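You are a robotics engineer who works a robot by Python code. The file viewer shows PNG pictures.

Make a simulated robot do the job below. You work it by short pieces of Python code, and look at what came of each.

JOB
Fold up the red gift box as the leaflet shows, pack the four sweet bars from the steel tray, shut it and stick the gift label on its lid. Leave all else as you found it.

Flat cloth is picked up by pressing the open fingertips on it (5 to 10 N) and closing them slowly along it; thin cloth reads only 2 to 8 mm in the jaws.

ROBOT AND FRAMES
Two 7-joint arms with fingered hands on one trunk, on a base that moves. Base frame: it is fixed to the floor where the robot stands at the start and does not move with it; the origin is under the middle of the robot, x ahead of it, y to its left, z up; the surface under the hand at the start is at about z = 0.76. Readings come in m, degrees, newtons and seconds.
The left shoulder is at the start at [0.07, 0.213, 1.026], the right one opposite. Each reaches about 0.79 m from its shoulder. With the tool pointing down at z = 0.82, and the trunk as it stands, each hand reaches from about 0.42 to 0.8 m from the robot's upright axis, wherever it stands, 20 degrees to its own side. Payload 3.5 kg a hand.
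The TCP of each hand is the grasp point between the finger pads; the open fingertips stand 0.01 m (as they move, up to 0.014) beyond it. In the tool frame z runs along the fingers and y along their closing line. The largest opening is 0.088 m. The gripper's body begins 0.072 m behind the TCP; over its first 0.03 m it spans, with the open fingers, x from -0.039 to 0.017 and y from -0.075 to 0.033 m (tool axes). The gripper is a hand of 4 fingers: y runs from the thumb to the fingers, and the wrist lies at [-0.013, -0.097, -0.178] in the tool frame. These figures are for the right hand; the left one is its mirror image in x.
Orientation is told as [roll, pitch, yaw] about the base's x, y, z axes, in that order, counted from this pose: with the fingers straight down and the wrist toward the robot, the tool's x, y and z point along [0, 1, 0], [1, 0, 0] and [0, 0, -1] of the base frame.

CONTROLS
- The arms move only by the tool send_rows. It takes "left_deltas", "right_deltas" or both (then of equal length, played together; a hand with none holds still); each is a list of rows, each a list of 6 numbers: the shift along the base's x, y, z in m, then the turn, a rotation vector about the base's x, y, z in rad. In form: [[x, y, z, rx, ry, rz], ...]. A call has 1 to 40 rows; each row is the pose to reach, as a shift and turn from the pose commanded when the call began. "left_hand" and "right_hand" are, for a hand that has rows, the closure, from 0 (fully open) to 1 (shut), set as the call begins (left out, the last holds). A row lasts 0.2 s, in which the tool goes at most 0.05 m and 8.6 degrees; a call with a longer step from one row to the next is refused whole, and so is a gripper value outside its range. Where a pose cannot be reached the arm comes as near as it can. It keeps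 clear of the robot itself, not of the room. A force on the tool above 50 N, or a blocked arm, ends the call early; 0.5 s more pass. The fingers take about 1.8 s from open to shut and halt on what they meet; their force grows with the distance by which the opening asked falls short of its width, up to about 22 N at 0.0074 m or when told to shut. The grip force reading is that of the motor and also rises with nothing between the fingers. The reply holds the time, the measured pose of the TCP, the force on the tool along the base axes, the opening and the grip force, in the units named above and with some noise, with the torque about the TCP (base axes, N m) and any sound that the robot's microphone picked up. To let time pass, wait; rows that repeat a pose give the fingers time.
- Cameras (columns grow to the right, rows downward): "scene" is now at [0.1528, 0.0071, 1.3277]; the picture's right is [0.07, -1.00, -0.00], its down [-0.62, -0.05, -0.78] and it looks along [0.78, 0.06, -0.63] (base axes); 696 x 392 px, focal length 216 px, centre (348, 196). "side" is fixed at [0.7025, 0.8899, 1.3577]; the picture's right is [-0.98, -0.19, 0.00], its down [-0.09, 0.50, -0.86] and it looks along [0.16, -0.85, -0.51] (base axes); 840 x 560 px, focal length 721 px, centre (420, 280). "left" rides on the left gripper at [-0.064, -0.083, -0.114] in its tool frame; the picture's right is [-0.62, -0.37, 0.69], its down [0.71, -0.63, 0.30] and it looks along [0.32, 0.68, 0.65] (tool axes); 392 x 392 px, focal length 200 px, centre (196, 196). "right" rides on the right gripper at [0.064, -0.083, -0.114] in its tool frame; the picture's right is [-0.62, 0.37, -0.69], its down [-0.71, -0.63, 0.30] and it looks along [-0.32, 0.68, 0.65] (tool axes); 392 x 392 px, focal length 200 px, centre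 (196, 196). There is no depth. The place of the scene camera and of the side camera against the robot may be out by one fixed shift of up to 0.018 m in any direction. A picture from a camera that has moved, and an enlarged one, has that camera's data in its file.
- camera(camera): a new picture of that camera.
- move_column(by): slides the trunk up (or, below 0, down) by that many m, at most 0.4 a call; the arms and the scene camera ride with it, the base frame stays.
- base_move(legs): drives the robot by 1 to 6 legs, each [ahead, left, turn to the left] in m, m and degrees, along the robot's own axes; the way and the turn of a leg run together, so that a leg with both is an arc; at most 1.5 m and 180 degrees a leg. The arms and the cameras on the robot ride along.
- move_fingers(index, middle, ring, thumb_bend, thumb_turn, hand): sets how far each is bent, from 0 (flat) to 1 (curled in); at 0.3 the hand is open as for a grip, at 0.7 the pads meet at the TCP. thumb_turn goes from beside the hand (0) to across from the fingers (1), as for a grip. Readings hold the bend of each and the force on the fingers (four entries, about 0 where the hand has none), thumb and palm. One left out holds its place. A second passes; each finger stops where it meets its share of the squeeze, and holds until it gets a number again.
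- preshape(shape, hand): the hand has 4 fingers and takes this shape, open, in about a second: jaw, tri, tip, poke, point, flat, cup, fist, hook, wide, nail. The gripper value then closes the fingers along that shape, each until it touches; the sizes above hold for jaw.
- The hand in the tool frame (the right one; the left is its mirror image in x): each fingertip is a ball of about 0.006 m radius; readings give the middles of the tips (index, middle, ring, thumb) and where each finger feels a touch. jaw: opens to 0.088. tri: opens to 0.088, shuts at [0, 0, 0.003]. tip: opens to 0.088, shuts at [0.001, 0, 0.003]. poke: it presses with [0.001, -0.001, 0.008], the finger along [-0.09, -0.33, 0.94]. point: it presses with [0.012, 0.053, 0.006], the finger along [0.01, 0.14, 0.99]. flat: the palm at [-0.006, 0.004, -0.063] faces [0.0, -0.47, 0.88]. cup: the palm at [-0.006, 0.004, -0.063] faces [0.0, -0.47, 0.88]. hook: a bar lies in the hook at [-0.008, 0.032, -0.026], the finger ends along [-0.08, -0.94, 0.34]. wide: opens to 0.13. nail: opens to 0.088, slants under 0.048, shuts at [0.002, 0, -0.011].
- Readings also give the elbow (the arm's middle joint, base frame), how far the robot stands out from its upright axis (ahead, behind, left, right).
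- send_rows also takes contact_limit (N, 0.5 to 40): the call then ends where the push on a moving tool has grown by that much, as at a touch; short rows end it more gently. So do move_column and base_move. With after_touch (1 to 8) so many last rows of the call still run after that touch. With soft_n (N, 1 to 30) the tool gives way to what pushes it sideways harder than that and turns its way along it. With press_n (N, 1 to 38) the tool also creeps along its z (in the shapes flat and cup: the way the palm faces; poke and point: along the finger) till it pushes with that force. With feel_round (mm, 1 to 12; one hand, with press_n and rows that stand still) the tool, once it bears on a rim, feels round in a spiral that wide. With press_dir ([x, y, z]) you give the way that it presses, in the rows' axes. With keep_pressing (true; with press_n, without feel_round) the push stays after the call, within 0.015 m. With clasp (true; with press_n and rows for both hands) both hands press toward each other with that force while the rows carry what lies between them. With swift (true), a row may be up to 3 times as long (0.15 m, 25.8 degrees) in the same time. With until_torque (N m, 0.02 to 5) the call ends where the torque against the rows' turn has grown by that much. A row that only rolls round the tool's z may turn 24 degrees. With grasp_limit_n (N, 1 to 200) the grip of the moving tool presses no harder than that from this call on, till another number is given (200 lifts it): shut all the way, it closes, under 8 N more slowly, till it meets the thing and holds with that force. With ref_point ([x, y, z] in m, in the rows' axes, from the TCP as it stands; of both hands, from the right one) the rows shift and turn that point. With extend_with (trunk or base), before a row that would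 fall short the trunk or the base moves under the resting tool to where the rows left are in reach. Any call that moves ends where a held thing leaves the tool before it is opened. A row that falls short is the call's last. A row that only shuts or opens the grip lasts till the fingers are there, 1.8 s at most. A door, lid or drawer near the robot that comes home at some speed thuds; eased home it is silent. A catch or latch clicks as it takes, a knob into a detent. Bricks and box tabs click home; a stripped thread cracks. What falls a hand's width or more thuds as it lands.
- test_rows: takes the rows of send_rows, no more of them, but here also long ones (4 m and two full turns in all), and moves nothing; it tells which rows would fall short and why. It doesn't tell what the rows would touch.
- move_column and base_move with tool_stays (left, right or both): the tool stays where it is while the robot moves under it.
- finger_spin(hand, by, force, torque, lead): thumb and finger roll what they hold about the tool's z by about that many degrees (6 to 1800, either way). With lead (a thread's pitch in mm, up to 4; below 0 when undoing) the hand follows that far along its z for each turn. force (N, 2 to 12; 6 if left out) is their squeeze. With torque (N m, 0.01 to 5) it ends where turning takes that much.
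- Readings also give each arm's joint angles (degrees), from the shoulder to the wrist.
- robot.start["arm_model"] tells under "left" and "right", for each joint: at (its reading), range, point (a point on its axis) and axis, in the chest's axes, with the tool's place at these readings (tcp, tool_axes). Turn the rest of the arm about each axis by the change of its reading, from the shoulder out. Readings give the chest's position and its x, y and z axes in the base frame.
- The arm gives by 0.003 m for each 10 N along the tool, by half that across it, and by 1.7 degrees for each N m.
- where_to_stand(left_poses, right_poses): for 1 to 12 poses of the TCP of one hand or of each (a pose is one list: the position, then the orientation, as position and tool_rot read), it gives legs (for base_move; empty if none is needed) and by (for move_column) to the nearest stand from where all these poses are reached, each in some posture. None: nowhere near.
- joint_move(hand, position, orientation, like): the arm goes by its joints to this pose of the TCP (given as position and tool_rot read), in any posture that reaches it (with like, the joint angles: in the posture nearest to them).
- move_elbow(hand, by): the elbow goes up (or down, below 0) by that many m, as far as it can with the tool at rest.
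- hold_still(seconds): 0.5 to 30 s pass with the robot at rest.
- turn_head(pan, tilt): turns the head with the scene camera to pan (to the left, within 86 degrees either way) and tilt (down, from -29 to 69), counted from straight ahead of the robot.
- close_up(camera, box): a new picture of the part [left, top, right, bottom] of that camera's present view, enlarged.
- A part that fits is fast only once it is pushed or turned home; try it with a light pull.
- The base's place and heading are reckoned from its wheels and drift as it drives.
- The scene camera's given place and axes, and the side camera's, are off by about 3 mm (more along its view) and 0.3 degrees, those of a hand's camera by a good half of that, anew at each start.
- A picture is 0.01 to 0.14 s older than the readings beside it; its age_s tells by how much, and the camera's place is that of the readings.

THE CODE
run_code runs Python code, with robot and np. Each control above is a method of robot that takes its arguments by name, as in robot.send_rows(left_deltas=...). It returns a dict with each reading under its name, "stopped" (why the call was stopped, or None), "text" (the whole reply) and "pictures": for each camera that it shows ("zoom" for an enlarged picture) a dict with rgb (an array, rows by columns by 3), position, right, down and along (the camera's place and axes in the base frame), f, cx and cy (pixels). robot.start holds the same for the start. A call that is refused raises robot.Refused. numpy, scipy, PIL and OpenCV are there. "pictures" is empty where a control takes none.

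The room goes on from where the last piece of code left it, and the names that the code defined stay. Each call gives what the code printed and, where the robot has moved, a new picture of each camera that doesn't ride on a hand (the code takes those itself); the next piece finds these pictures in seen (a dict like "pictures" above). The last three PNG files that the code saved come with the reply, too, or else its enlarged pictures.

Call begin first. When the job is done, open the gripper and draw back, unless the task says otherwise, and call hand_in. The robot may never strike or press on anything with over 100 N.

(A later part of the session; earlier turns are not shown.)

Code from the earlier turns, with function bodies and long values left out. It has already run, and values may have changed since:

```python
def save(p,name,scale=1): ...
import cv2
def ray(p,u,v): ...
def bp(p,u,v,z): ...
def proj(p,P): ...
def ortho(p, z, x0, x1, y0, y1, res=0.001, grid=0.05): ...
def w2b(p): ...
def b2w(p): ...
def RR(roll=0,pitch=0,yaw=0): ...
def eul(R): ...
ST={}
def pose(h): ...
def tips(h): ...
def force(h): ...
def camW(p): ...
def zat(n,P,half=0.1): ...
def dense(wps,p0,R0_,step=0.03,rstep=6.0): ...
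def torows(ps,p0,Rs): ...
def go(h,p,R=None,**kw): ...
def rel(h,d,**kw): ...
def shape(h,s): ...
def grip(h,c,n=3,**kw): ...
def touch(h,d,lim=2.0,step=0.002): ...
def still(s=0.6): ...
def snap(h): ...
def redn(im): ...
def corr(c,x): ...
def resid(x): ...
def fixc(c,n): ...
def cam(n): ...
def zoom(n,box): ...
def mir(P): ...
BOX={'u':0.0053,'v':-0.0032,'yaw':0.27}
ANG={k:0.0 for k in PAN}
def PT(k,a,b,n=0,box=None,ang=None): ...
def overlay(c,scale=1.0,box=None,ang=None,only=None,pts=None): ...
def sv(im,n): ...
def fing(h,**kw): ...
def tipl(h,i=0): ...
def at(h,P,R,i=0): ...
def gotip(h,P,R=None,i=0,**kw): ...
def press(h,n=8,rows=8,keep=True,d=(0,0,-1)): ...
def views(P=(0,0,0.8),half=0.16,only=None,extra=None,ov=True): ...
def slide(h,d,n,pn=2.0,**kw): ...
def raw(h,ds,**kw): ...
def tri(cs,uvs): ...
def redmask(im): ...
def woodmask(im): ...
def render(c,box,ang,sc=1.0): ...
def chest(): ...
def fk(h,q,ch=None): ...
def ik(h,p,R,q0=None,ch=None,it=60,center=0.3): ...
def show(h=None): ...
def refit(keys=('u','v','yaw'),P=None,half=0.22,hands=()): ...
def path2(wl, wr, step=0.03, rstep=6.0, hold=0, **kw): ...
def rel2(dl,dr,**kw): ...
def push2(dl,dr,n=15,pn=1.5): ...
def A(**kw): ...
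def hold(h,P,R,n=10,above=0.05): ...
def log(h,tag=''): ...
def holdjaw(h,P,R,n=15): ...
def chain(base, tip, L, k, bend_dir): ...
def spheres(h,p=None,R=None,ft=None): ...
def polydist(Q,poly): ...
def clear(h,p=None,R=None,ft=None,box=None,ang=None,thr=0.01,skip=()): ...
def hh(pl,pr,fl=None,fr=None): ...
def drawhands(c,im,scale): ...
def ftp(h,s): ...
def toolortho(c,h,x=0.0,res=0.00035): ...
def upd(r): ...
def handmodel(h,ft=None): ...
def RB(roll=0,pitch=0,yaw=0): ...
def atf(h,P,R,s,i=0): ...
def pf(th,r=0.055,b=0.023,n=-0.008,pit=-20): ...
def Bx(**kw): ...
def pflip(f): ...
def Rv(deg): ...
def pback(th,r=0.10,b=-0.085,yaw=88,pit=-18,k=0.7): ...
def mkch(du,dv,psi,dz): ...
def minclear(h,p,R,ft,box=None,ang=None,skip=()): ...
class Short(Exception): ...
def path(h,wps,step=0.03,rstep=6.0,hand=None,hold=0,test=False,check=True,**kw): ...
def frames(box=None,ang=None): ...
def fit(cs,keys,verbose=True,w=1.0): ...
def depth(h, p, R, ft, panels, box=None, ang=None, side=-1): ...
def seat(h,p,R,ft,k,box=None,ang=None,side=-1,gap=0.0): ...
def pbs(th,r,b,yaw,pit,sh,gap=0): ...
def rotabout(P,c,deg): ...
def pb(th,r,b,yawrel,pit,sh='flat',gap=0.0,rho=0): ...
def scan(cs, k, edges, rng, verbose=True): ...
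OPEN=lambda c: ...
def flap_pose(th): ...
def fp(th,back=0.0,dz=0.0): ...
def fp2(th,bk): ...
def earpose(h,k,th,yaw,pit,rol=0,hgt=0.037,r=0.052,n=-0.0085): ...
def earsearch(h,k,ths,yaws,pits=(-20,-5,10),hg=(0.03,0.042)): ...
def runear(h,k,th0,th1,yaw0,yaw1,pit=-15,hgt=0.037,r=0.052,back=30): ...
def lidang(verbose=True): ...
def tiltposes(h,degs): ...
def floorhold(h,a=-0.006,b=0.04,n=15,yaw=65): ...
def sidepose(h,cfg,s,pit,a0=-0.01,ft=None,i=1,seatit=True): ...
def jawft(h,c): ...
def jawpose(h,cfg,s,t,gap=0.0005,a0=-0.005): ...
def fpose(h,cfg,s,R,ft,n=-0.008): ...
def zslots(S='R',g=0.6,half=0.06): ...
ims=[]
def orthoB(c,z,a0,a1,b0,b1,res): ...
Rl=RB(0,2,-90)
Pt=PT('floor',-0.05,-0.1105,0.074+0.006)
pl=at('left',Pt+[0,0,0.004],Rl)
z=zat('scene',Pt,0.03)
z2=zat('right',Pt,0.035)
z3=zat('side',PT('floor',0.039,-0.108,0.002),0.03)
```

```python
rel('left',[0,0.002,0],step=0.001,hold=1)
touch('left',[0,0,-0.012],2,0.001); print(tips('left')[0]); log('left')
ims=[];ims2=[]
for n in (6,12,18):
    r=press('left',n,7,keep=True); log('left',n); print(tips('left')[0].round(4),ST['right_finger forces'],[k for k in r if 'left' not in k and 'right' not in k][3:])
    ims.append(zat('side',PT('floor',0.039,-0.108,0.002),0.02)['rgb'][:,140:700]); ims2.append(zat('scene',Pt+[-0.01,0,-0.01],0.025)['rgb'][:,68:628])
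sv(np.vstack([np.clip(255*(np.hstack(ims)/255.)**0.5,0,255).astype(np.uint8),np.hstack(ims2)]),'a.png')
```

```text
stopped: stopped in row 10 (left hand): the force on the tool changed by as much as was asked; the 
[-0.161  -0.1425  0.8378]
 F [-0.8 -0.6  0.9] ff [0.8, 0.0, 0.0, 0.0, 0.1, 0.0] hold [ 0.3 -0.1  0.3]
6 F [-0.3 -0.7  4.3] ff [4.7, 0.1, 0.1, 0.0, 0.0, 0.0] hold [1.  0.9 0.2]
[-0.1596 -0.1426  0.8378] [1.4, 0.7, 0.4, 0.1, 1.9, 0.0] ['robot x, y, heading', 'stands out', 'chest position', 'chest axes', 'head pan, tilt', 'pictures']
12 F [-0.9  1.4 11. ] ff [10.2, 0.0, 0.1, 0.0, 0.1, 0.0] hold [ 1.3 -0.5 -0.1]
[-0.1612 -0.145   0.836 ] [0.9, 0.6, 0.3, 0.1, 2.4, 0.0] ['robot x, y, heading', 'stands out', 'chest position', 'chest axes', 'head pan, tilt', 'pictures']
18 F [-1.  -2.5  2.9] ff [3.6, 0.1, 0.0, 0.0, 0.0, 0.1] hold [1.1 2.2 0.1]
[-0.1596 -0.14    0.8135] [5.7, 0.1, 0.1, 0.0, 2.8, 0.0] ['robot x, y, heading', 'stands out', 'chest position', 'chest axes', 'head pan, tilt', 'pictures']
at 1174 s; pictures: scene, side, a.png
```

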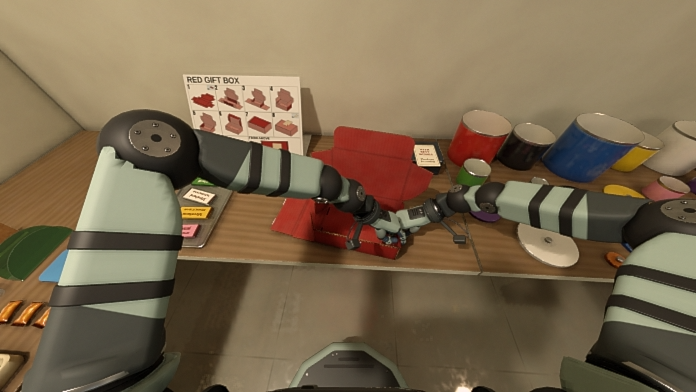

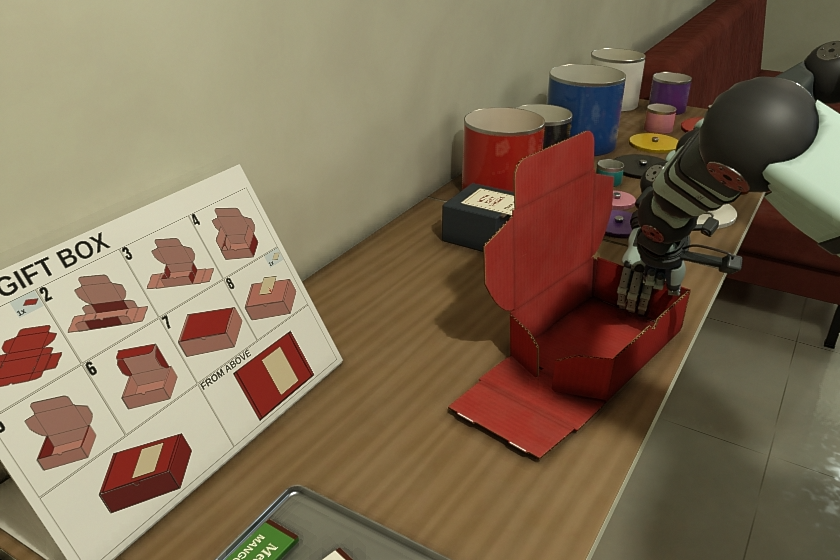

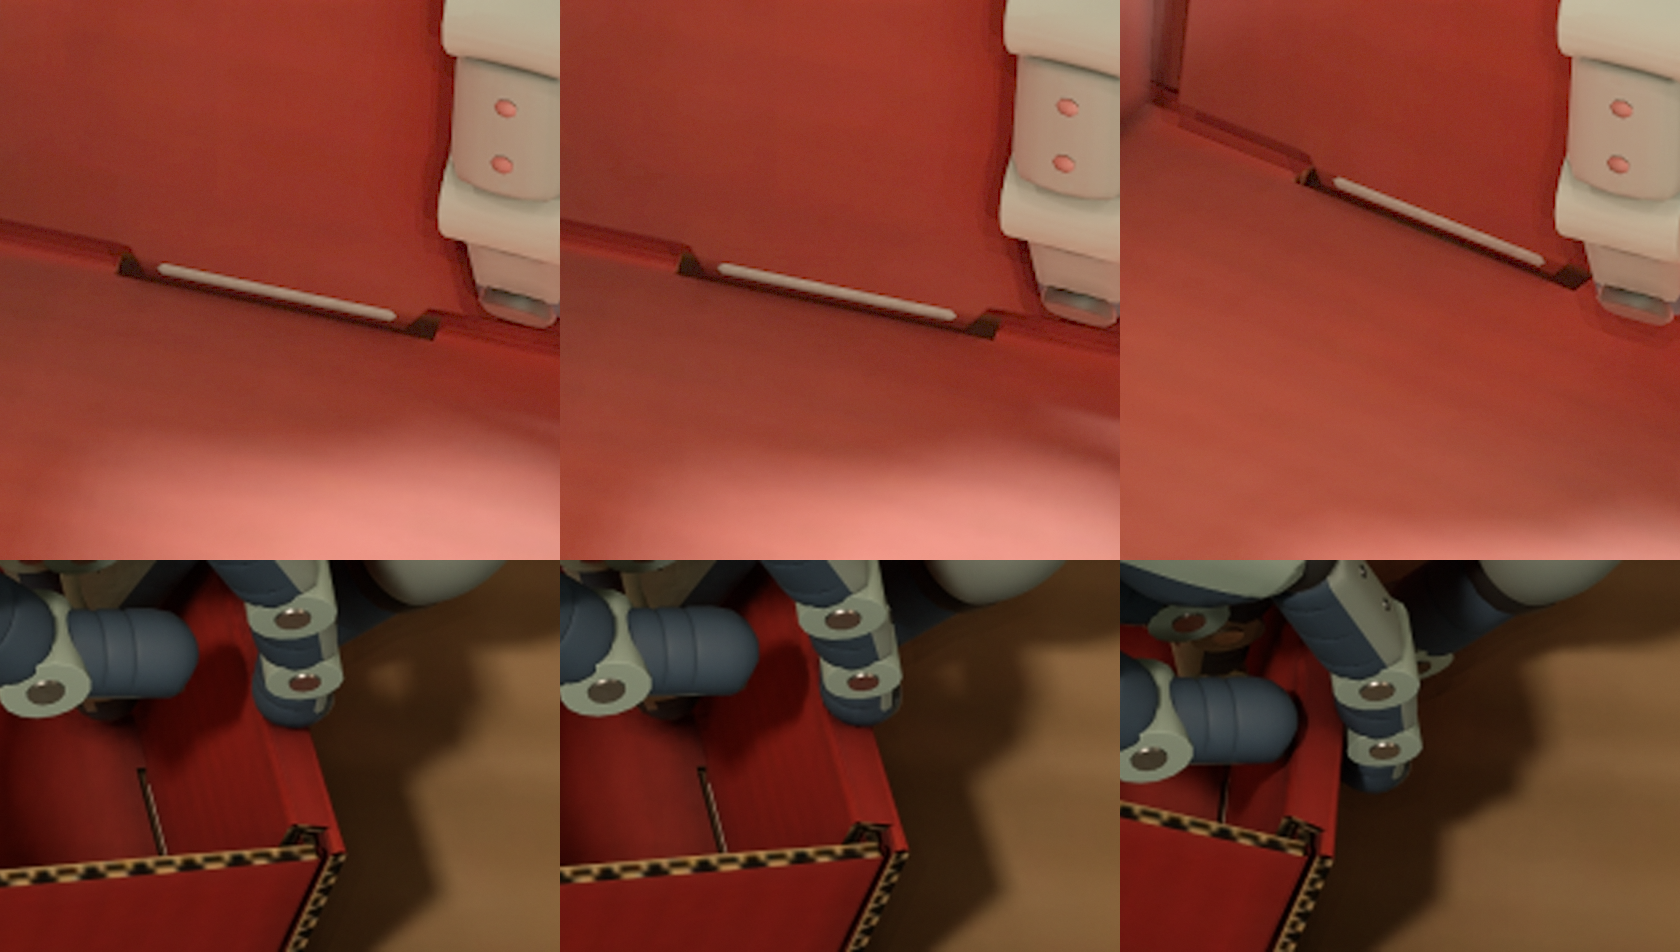

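```python
raw('left',[[0,-0.001,0.008*i] for i in range(1,9)]); log('left')
go('left',[-0.13,0.06,0.92],RB(0,0,-85))
BOX.update(u=-0.08,v=-0.03,yaw=-16); ANG.update(B=84,F=88)
cs=refit(['u','v','yaw','B'],P=[-0.05,-0.02,0.8]); cs=refit(['u','v','yaw','B','lid'],P=[-0.05,-0.02,0.8])
show('right')
views(np.array([-0.08,-0.02,0.80]),0.18)
```

```text
F [0.8 0.  1.1] ff [0.0, 0.0, 0.0, 0.0, 0.0, 0.0] hold [-0.4  0.2  0.8]
fit {'u': -0.1127, 'v': -0.0251, 'yaw': 1.9, 'B': 86.2} 6181
fit {'u': -0.1127, 'v': -0.0252, 'yaw': 1.9, 'B': 86.2, 'lid': -1.5} 5519
right p [-0.119  -0.1394  0.7749] rpy [ -0.4 -13.8  92.7] F [-0.1  0.3 -0.3] ff [3.6, 0.9, 0.7, 0.0, 5.1, 0.0] w 0.0076 jaw
   right_touch: [[0.0051, 0.0045, 0.002], [-0.0091, 0.0037, 0.002], [-0.0232, 0.005, -0.0009], [-0.0012, -0.0047, 0.0036]]
   q [139.8, 31.5, 43.0, 112.3, 16.7, -28.5, -74.5] [109.8, 48.1, 43.8, 100.0, 11.9, -37.7, -115.0]
at 1178 s; pictures: scene, side, a.png, b.png
```

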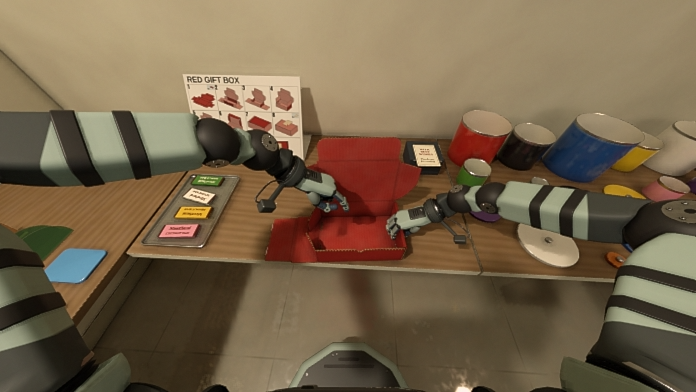

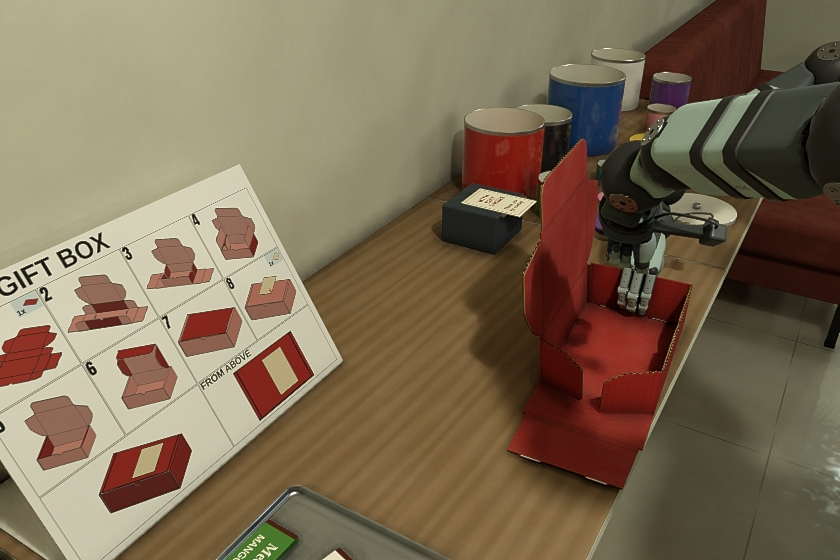

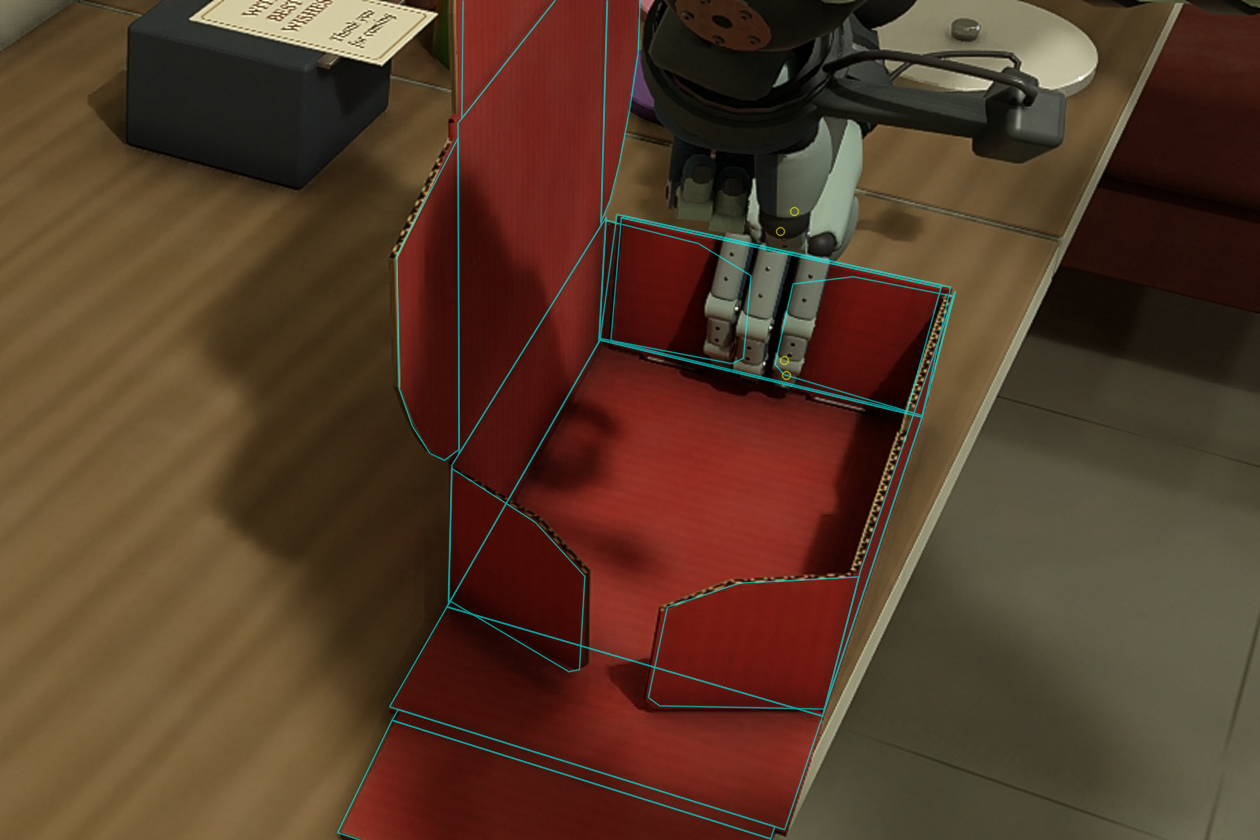

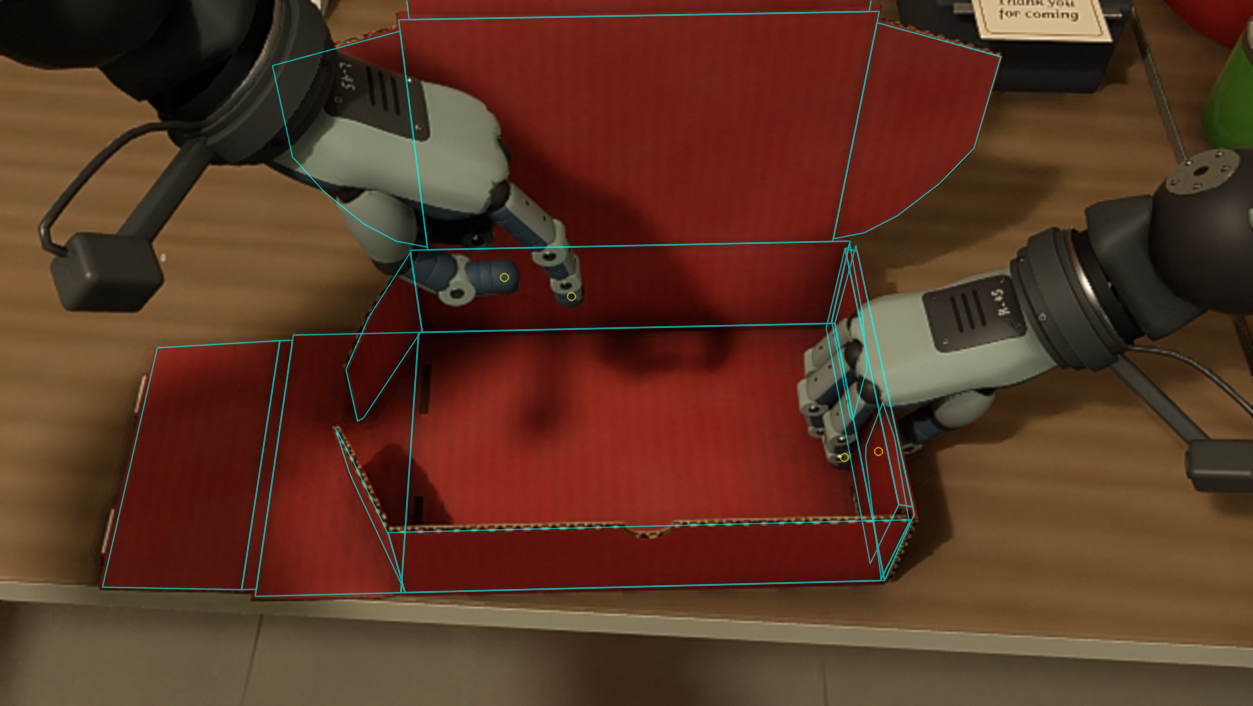

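```python
print(list(ST.keys()))
def ztab(S='R',a=0.039,half=0.02):
    z=zat('side',PT('floor',a,-0.108,0.002),half)['rgb'][:,140:700]; return np.clip(255*(z/255.)**0.5,0,255).astype(np.uint8)
def zcor(): return cv2.resize(zat('scene',PT('floor',-0.07,-0.112,0.06),0.02)['rgb'][:,152:544],(560,560))
A_=[ztab(a=-0.039)];B_=[zcor()]
r=grip('right',1.0,5); log('right'); print(ST['right_gripper_width']); A_.append(ztab(a=-0.039)); B_.append(zcor())
r=grip('right',0.75,5); log('right'); print(ST['right_gripper_width']); A_.append(ztab(a=-0.039)); B_.append(zcor())
sv(np.vstack([np.hstack(A_),np.hstack(B_)]),'a.png')
```

```text
['stopped', 'text', 'time_s', 'left_position', 'left_tool_rot', 'left_ft_force', 'left_wrist_torque', 'left_gripper_width', 'left_grasp_force', 'left_shape', 'left_bend', 'left_finger forces', 'left_fingertips', 'left_joint angles', 'left_elbow', 'right_position', 'right_tool_rot', 'right_ft_force', 'right_wrist_torque', 'right_gripper_width', 'right_grasp_force', 'right_shape', 'right_bend', 'right_finger forces', 'right_fingertips', 'right_joint angles', 'right_elbow', 'trunk travel left (down, up)', 'robot x, y, heading', 'stands out', 'chest position', 'chest axes', 'head pan, tilt', 'left_mean force', 'right_mean force', "left joints allow a turn about the tool's z of", "right joints allow a turn about the tool's z of", 'left_touch', 'stopped in row 20 (left hand)', 'stopped in row 15 (left hand)', 'right_touch', 'stopped in row 22 (right hand)', 'stopped in row 16 (right hand)', 'stopped in row 14 (right hand)', 'right_still pressing with', 'stopped in row 11 (right hand)', 'right hand out of reach, approached as far as the arm can', 'stopped in row 12 (left hand)', 'stopped in row 7 (left hand)', 'left_still pressing with', 'stopped in row 15 (right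 hand)', 'stopped in row 25 (right hand)', 'stopped in row 18 (left hand)', 'stopped in row 18 (right hand)', 'stopped in row 12 (right hand)', 'left hand out of reach, approached as far as the arm can', 'stopped in row 13 (right hand)', 'stopped in row 14 (left hand)', 'stopped in row 4 (left hand)', 'stopped in row 28 (left hand)', 'stopped in row 9 (left hand)', 'stopped in row 10 (left hand)']
 F [-0.4 -0.3 -0.3] ff [12.8, 4.6, 0.5, 0.1, 17.7, 0.0] hold [-0.3 -0.4  0. ]
0.0061
 F [-0.9  0.1  0.6] ff [0.2, 0.0, 0.0, 0.0, 0.0, 0.0] hold [0.5 0.2 0.4]
0.0238
at 1182 s; pictures: scene, side, a.png
```

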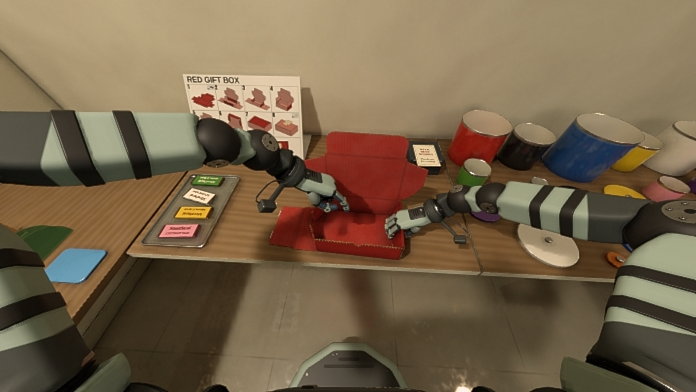

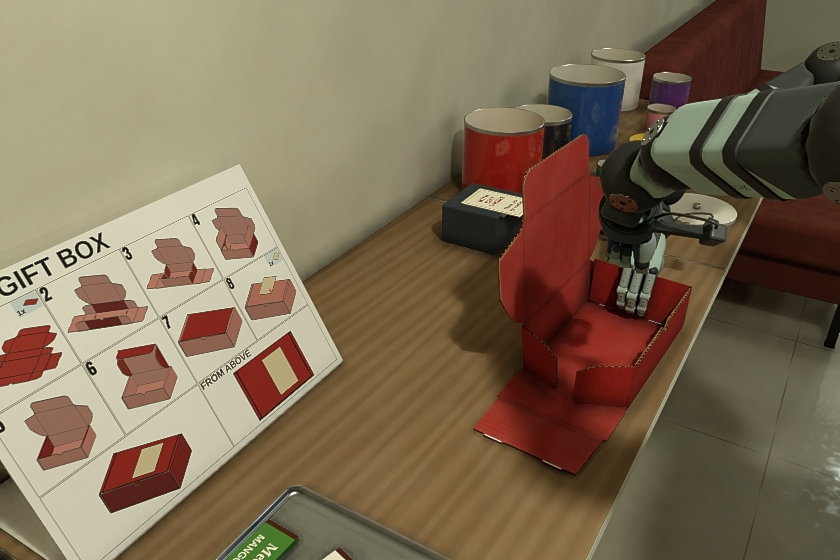

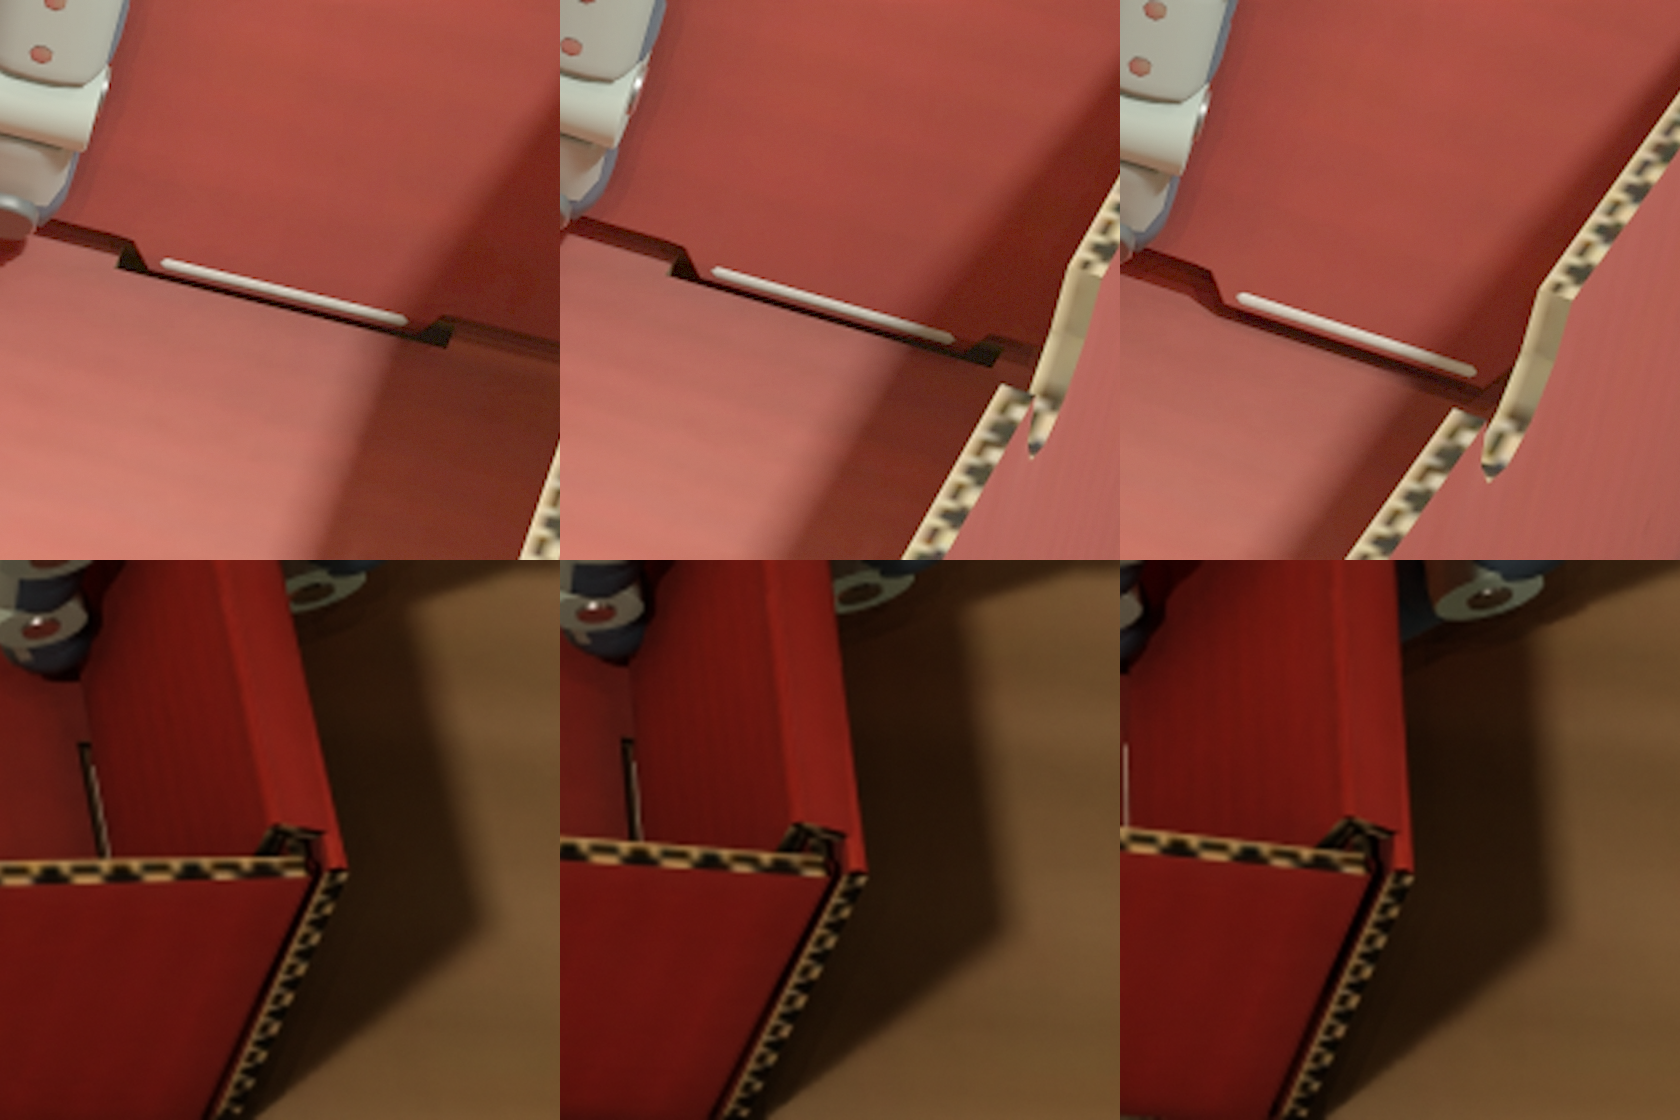

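```python
grip('right',0.5,4)
rel('right',[0,0,0.085],step=0.012); rel('right',[0,-0.09,0.01])
shape('right','flat'); still(1.0)
BOX.update(yaw=-8,u=-0.092); ANG.update(SR=88,PR=60,IR=110)
cs=refit(['u','v','yaw','B'],P=[-0.07,-0.02,0.8]); cs=refit(['u','v','yaw','B','F'],P=[-0.07,-0.02,0.8])
views(np.array([-0.09,-0.06,0.80]),0.15,extra=['left','right'])
```

```text
fit {'u': -0.0973, 'v': -0.0295, 'yaw': -5.9, 'B': 85.7} 6211
fit {'u': -0.0976, 'v': -0.0292, 'yaw': -6.1, 'B': 85.9, 'F': 91.1} 6187
at 1188 s; pictures: scene, side, a.png, b.png, c.png
```

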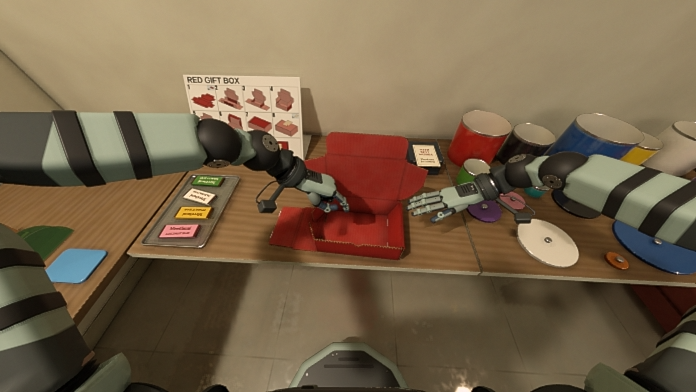

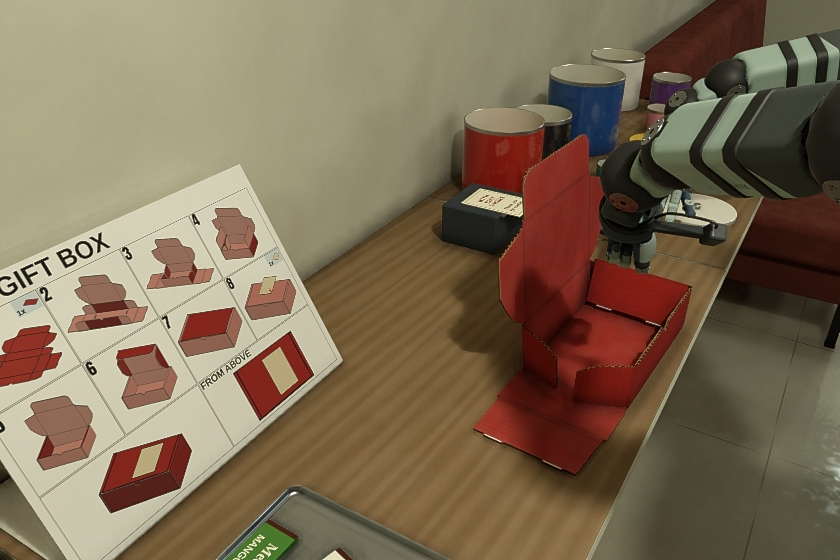

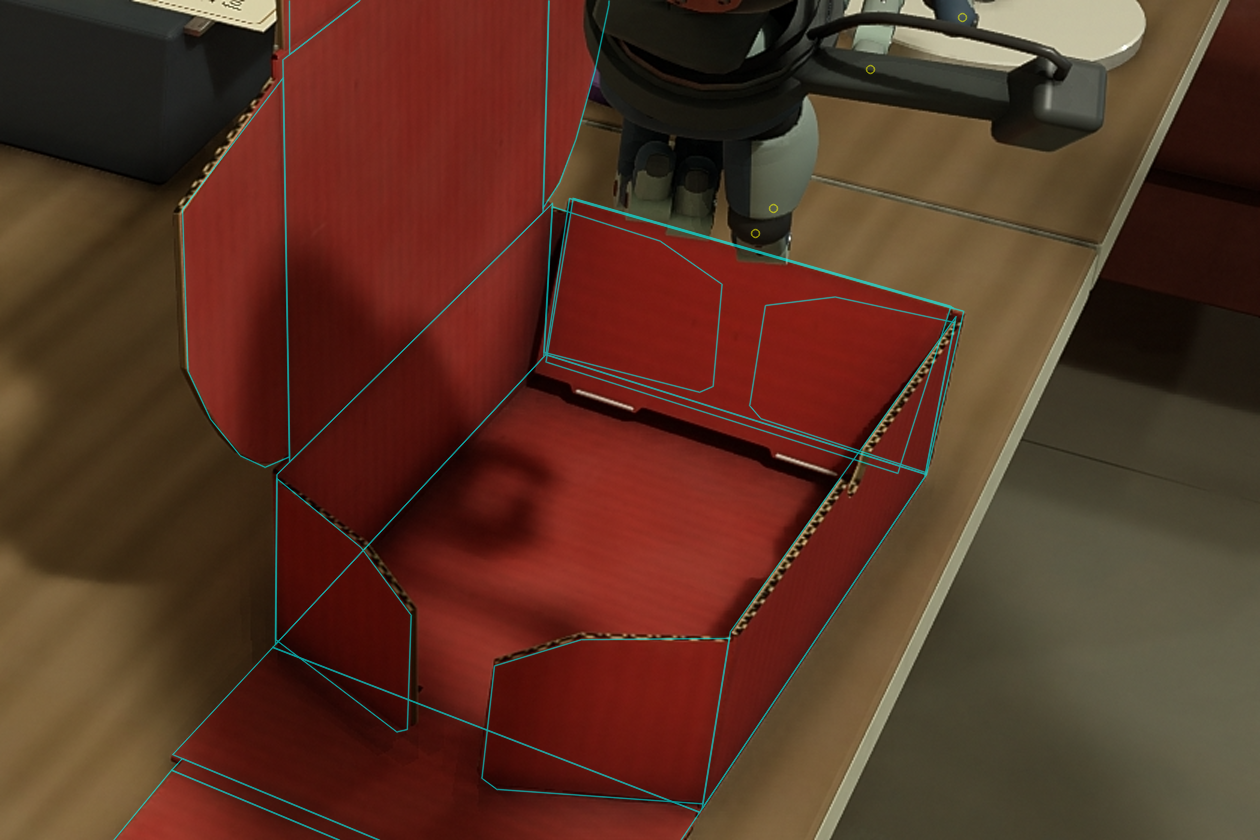

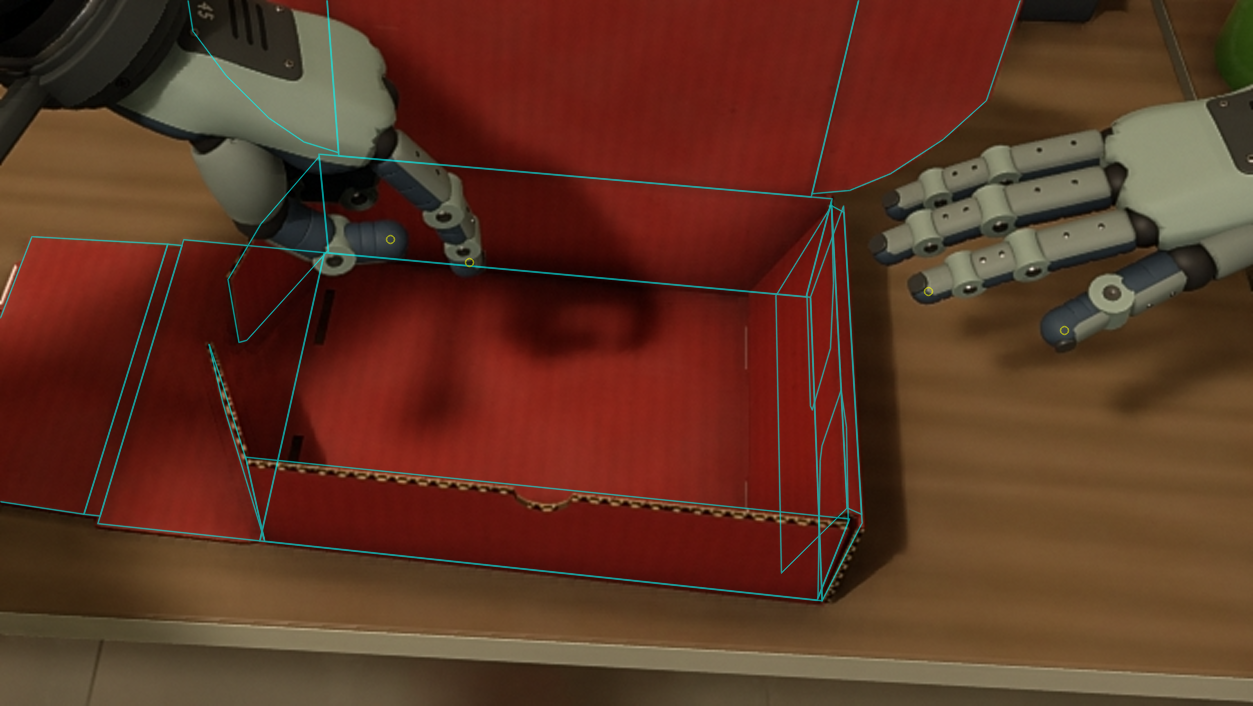

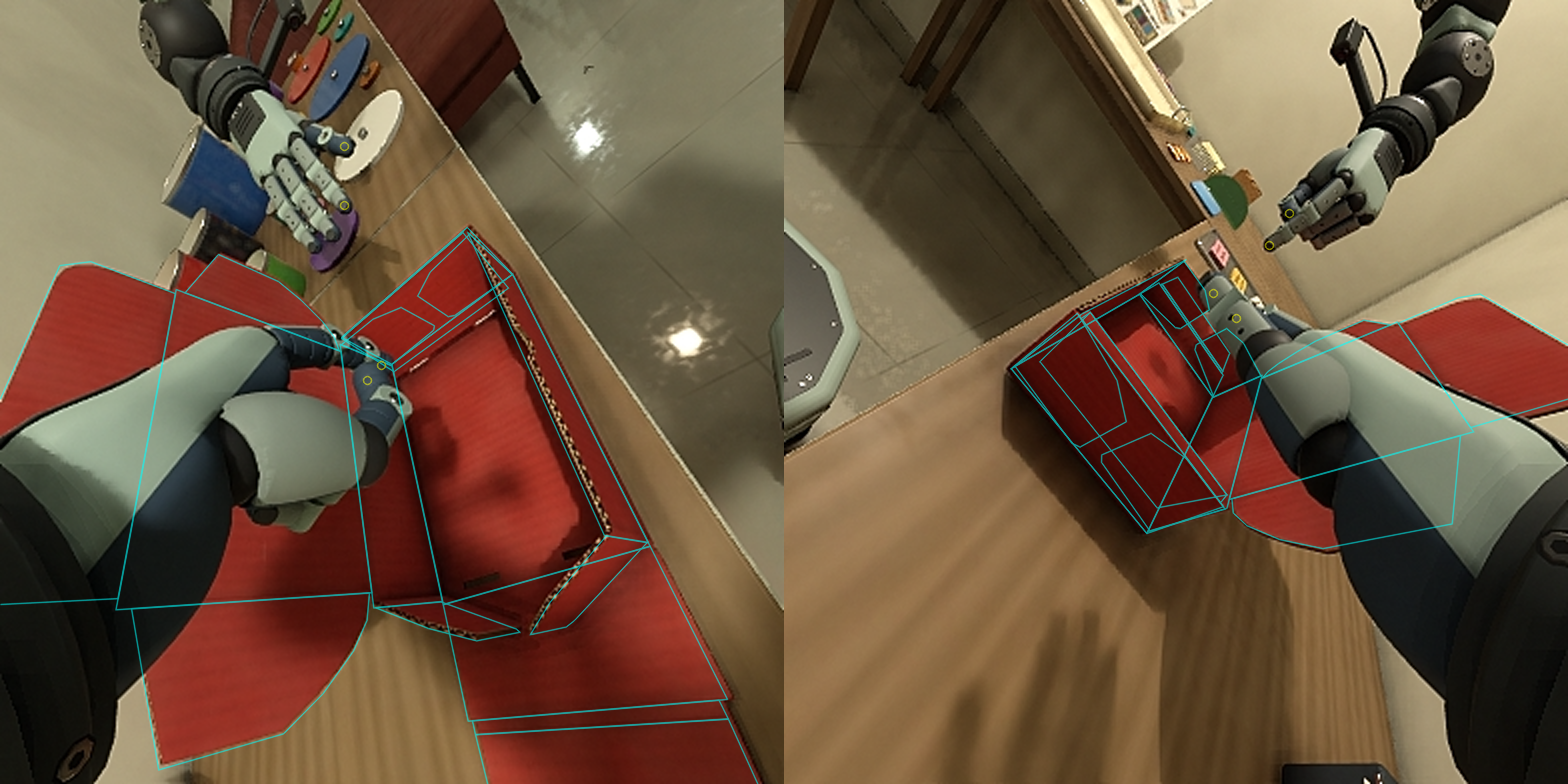

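```python
ANG.update(SR=88,PR=55,IR=105)
for pr_,ov in ((-24,0.022),(-24,0.028)):
    PRr=at('right',PT('floor',0.0,-0.111+ov,0.0745+0.0065),RB(0,pr_,90),1)
    print('right',ik('right',*PRr)[1:],clear('right',*PRr,thr=0.01))
    for pit,yaw,a in((-25,-90,-0.01),(-32,-90,-0.01),(-38,-90,-0.01),(-32,-85,-0.02)):
        pl=at('left',PT('floor',a,-0.101,0.018),RB(0,pit,yaw))
        print('  ',pit,yaw,np.round(ik('left',*pl)[1:],3),hh(pl,PRr),clear('left',*pl,thr=0.02,skip=('i3',)))
```

```text
right (np.float64(2.7894008272968645e-16), np.float64(1.349548077005262e-14), np.float64(43.37647395747996)) {'PR': ('i3', 6), 'IR': ('i3', 6)}
   -25 -90 [ 0.     0.    37.477] ('i1', 'm3', 22) {'floor': ('t2', 11), 'F': ('cam', -9), 'eFL': ('cam', 18), 'eBR': ('i2', 18), 'eFR': ('i2', 15), 'SR': ('i2', 14), 'IR': ('i2', -6), 'table': ('t2', 15)}
   -32 -90 [ 0.     0.    38.506] ('i1', 'm3', 26) {'floor': ('t2', 5), 'F': ('cam', -9), 'eBL': ('wrist', -4), 'eFL': ('cam', 14), 'eBR': ('i2', 19), 'eFR': ('i2', 16), 'SR': ('i2', 16), 'IR': ('i2', -7), 'table': ('t2', 9)}
   -38 -90 [ 0.     0.    39.026] ('i1', 'm3', 29) {'floor': ('t1', -1), 'F': ('cam', -8), 'eBL': ('wrist', -22), 'eFL': ('wrist', -3), 'eBR': ('i2', 20), 'eFR': ('i2', 17), 'SR': ('i2', 17), 'IR': ('i2', -7), 'table': ('t1', 2)}
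   -32 -85 [ 0.    0.   41.19] ('i1', 'i3', 29) {'floor': ('t2', 5), 'F': ('cam', -8), 'eBL': ('wrist', 11), 'eFL': ('wrist', -3), 'eFR': ('i2', 16), 'SR': ('i2', 16), 'IR': ('i2', -7), 'table': ('t2', 9)}
right (np.float64(2.5133742693021536e-16), np.float64(1.3985465014192106e-14), np.float64(43.00086118006571)) {'PR': ('i2', 8), 'IR': ('i2', 8)}
   -25 -90 [ 0.     0.    37.477] ('i1', 'm3', 20) {'floor': ('t2', 11), 'F': ('cam', -9), 'eFL': ('cam', 18), 'eBR': ('i2', 18), 'eFR': ('i2', 15), 'SR': ('i2', 14), 'IR': ('i2', -6), 'table': ('t2', 15)}
   -32 -90 [ 0.     0.    38.506] ('i1', 'm3', 24) {'floor': ('t2', 5), 'F': ('cam', -9), 'eBL': ('wrist', -4), 'eFL': ('cam', 14), 'eBR': ('i2', 19), 'eFR': ('i2', 16), 'SR': ('i2', 16), 'IR': ('i2', -7), 'table': ('t2', 9)}
   -38 -90 [ 0.     0.    39.026] ('i1', 'm3', 28) {'floor': ('t1', -1), 'F': ('cam', -8), 'eBL': ('wrist', -22), 'eFL': ('wrist', -3), 'eBR': ('i2', 20), 'eFR': ('i2', 17), 'SR': ('i2', 17), 'IR': ('i2', -7), 'table': ('t1', 2)}
   -32 -85 [ 0.    0.   41.19] ('i1', 'i3', 26) {'floor': ('t2', 5), 'F': ('cam', -8), 'eBL': ('wrist', 11), 'eFL': ('wrist', -3), 'eFR': ('i2', 16), 'SR': ('i2', 16), 'IR': ('i2', -7), 'table': ('t2', 9)}
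at 1188 s; pictures: none, as the robot has not moved
```

```python
PRr=at('right',PT('floor',0.005,-0.111+0.02,0.0745+0.0065),RB(0,-22,90),1)
for pit,yaw,a,z in((-12,-90,-0.005,0.025),(-15,-90,-0.005,0.03),(-10,-90,-0.005,0.02),(-15,-90,0.005,0.025)):
    pl=at('left',PT('floor',a,-0.101,z),RB(0,pit,yaw))
    print('  ',pit,yaw,z,np.round(ik('left',*pl)[1:],3),hh(pl,(PRr[0]-[0,0,0.006],PRr[1])),clear('left',*pl,thr=0.02,skip=('i3','i2')))
path('right',[(PRr[0]+[0,0,0.015],PRr[1]),(PRr[0]+[0,0,0.003],PRr[1])],step=0.012)
touch('right',[0,0,-0.018],2.5,0.001); show('right')
def ztab2():
    z=zat('side',PT('floor',0.039,-0.10,0.002),0.022)['rgb'][:,140:700]; return np.clip(255*(z/255.)**0.5,0,255).astype(np.uint8)
A_=[ztab2()];B_=[zcor()]
for n in (10,20):
    press('right',n,8); log('right',n); A_.append(ztab2()); B_.append(zcor())
show('right')
sv(np.vstack([np.hstack(A_),np.hstack(B_)]),'a.png')
```

```text
-12 -90 0.025 [ 0.     0.    34.045] ('i1', 'm3', 4) {'IR': ('i1', 7)}
   -15 -90 0.03 [ 0.     0.    35.234] ('i1', 'm3', 3) {'IR': ('i1', 10)}
   -10 -90 0.02 [ 0.     0.    33.128] ('i1', 'm3', 7) {'eBR': ('i1', 19), 'IR': ('i1', 4)}
   -15 -90 0.025 [ 0.     0.    34.051] ('i1', 'm3', 5) {'eBR': ('i1', 19), 'IR': ('i1', 9), 'lid': ('wrist', 19)}
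stopped: stopped in row 16 (right hand): the force on the tool changed by as much as was asked; the
right p [-0.1156 -0.1982  0.7833] rpy [  0.2 -21.9  83.9] F [-0.7  1.6  2.3] ff [1.6, 0.1, 0.8, 0.0, 0.1, 0.0] w 0.0807 flat
STOPPED stopped in row 16 (right hand): the force on the tool changed by as much as was asked; the commanded pose now lies on the row's line, as far along as the tool got
   right_touch: [[0.0106, 0.0706, -0.0253], -, [-0.0272, 0.0699, -0.0261], -]
   q [139.6, 31.4, 42.9, 112.3, 16.7, -28.3, -74.6] [109.9, 60.7, 41.4, 98.9, 6.9, -42.9, -115.2]
10 F [-1.1  0.7 10.9] ff [5.9, 0.9, 4.0, 0.1, 0.0, 0.1] hold [ 0.8 -0.1 -0.1]
20 F [-0.7  0.7 19.4] ff [10.4, 3.4, 7.1, 0.0, 0.0, 0.0] hold [ 0.1  0.6 -1.5]
right p [-0.115  -0.1943  0.7783] rpy [ -1.  -23.9  84.6] F [-0.7  0.7 19.4] ff [10.4, 3.4, 7.1, 0.0, 0.0, 0.0] w 0.0001 flat
   right_touch: [[0.0106, 0.071, -0.029], [-0.0095, 0.0712, -0.0285], [-0.0276, 0.0716, -0.0281], -]
   q [139.4, 31.3, 42.9, 112.1, 16.6, -28.4, -74.6] [106.8, 60.2, 42.0, 97.2, 3.2, -43.9, -115.7]
at 1198 s; pictures: scene, side, a.png
```

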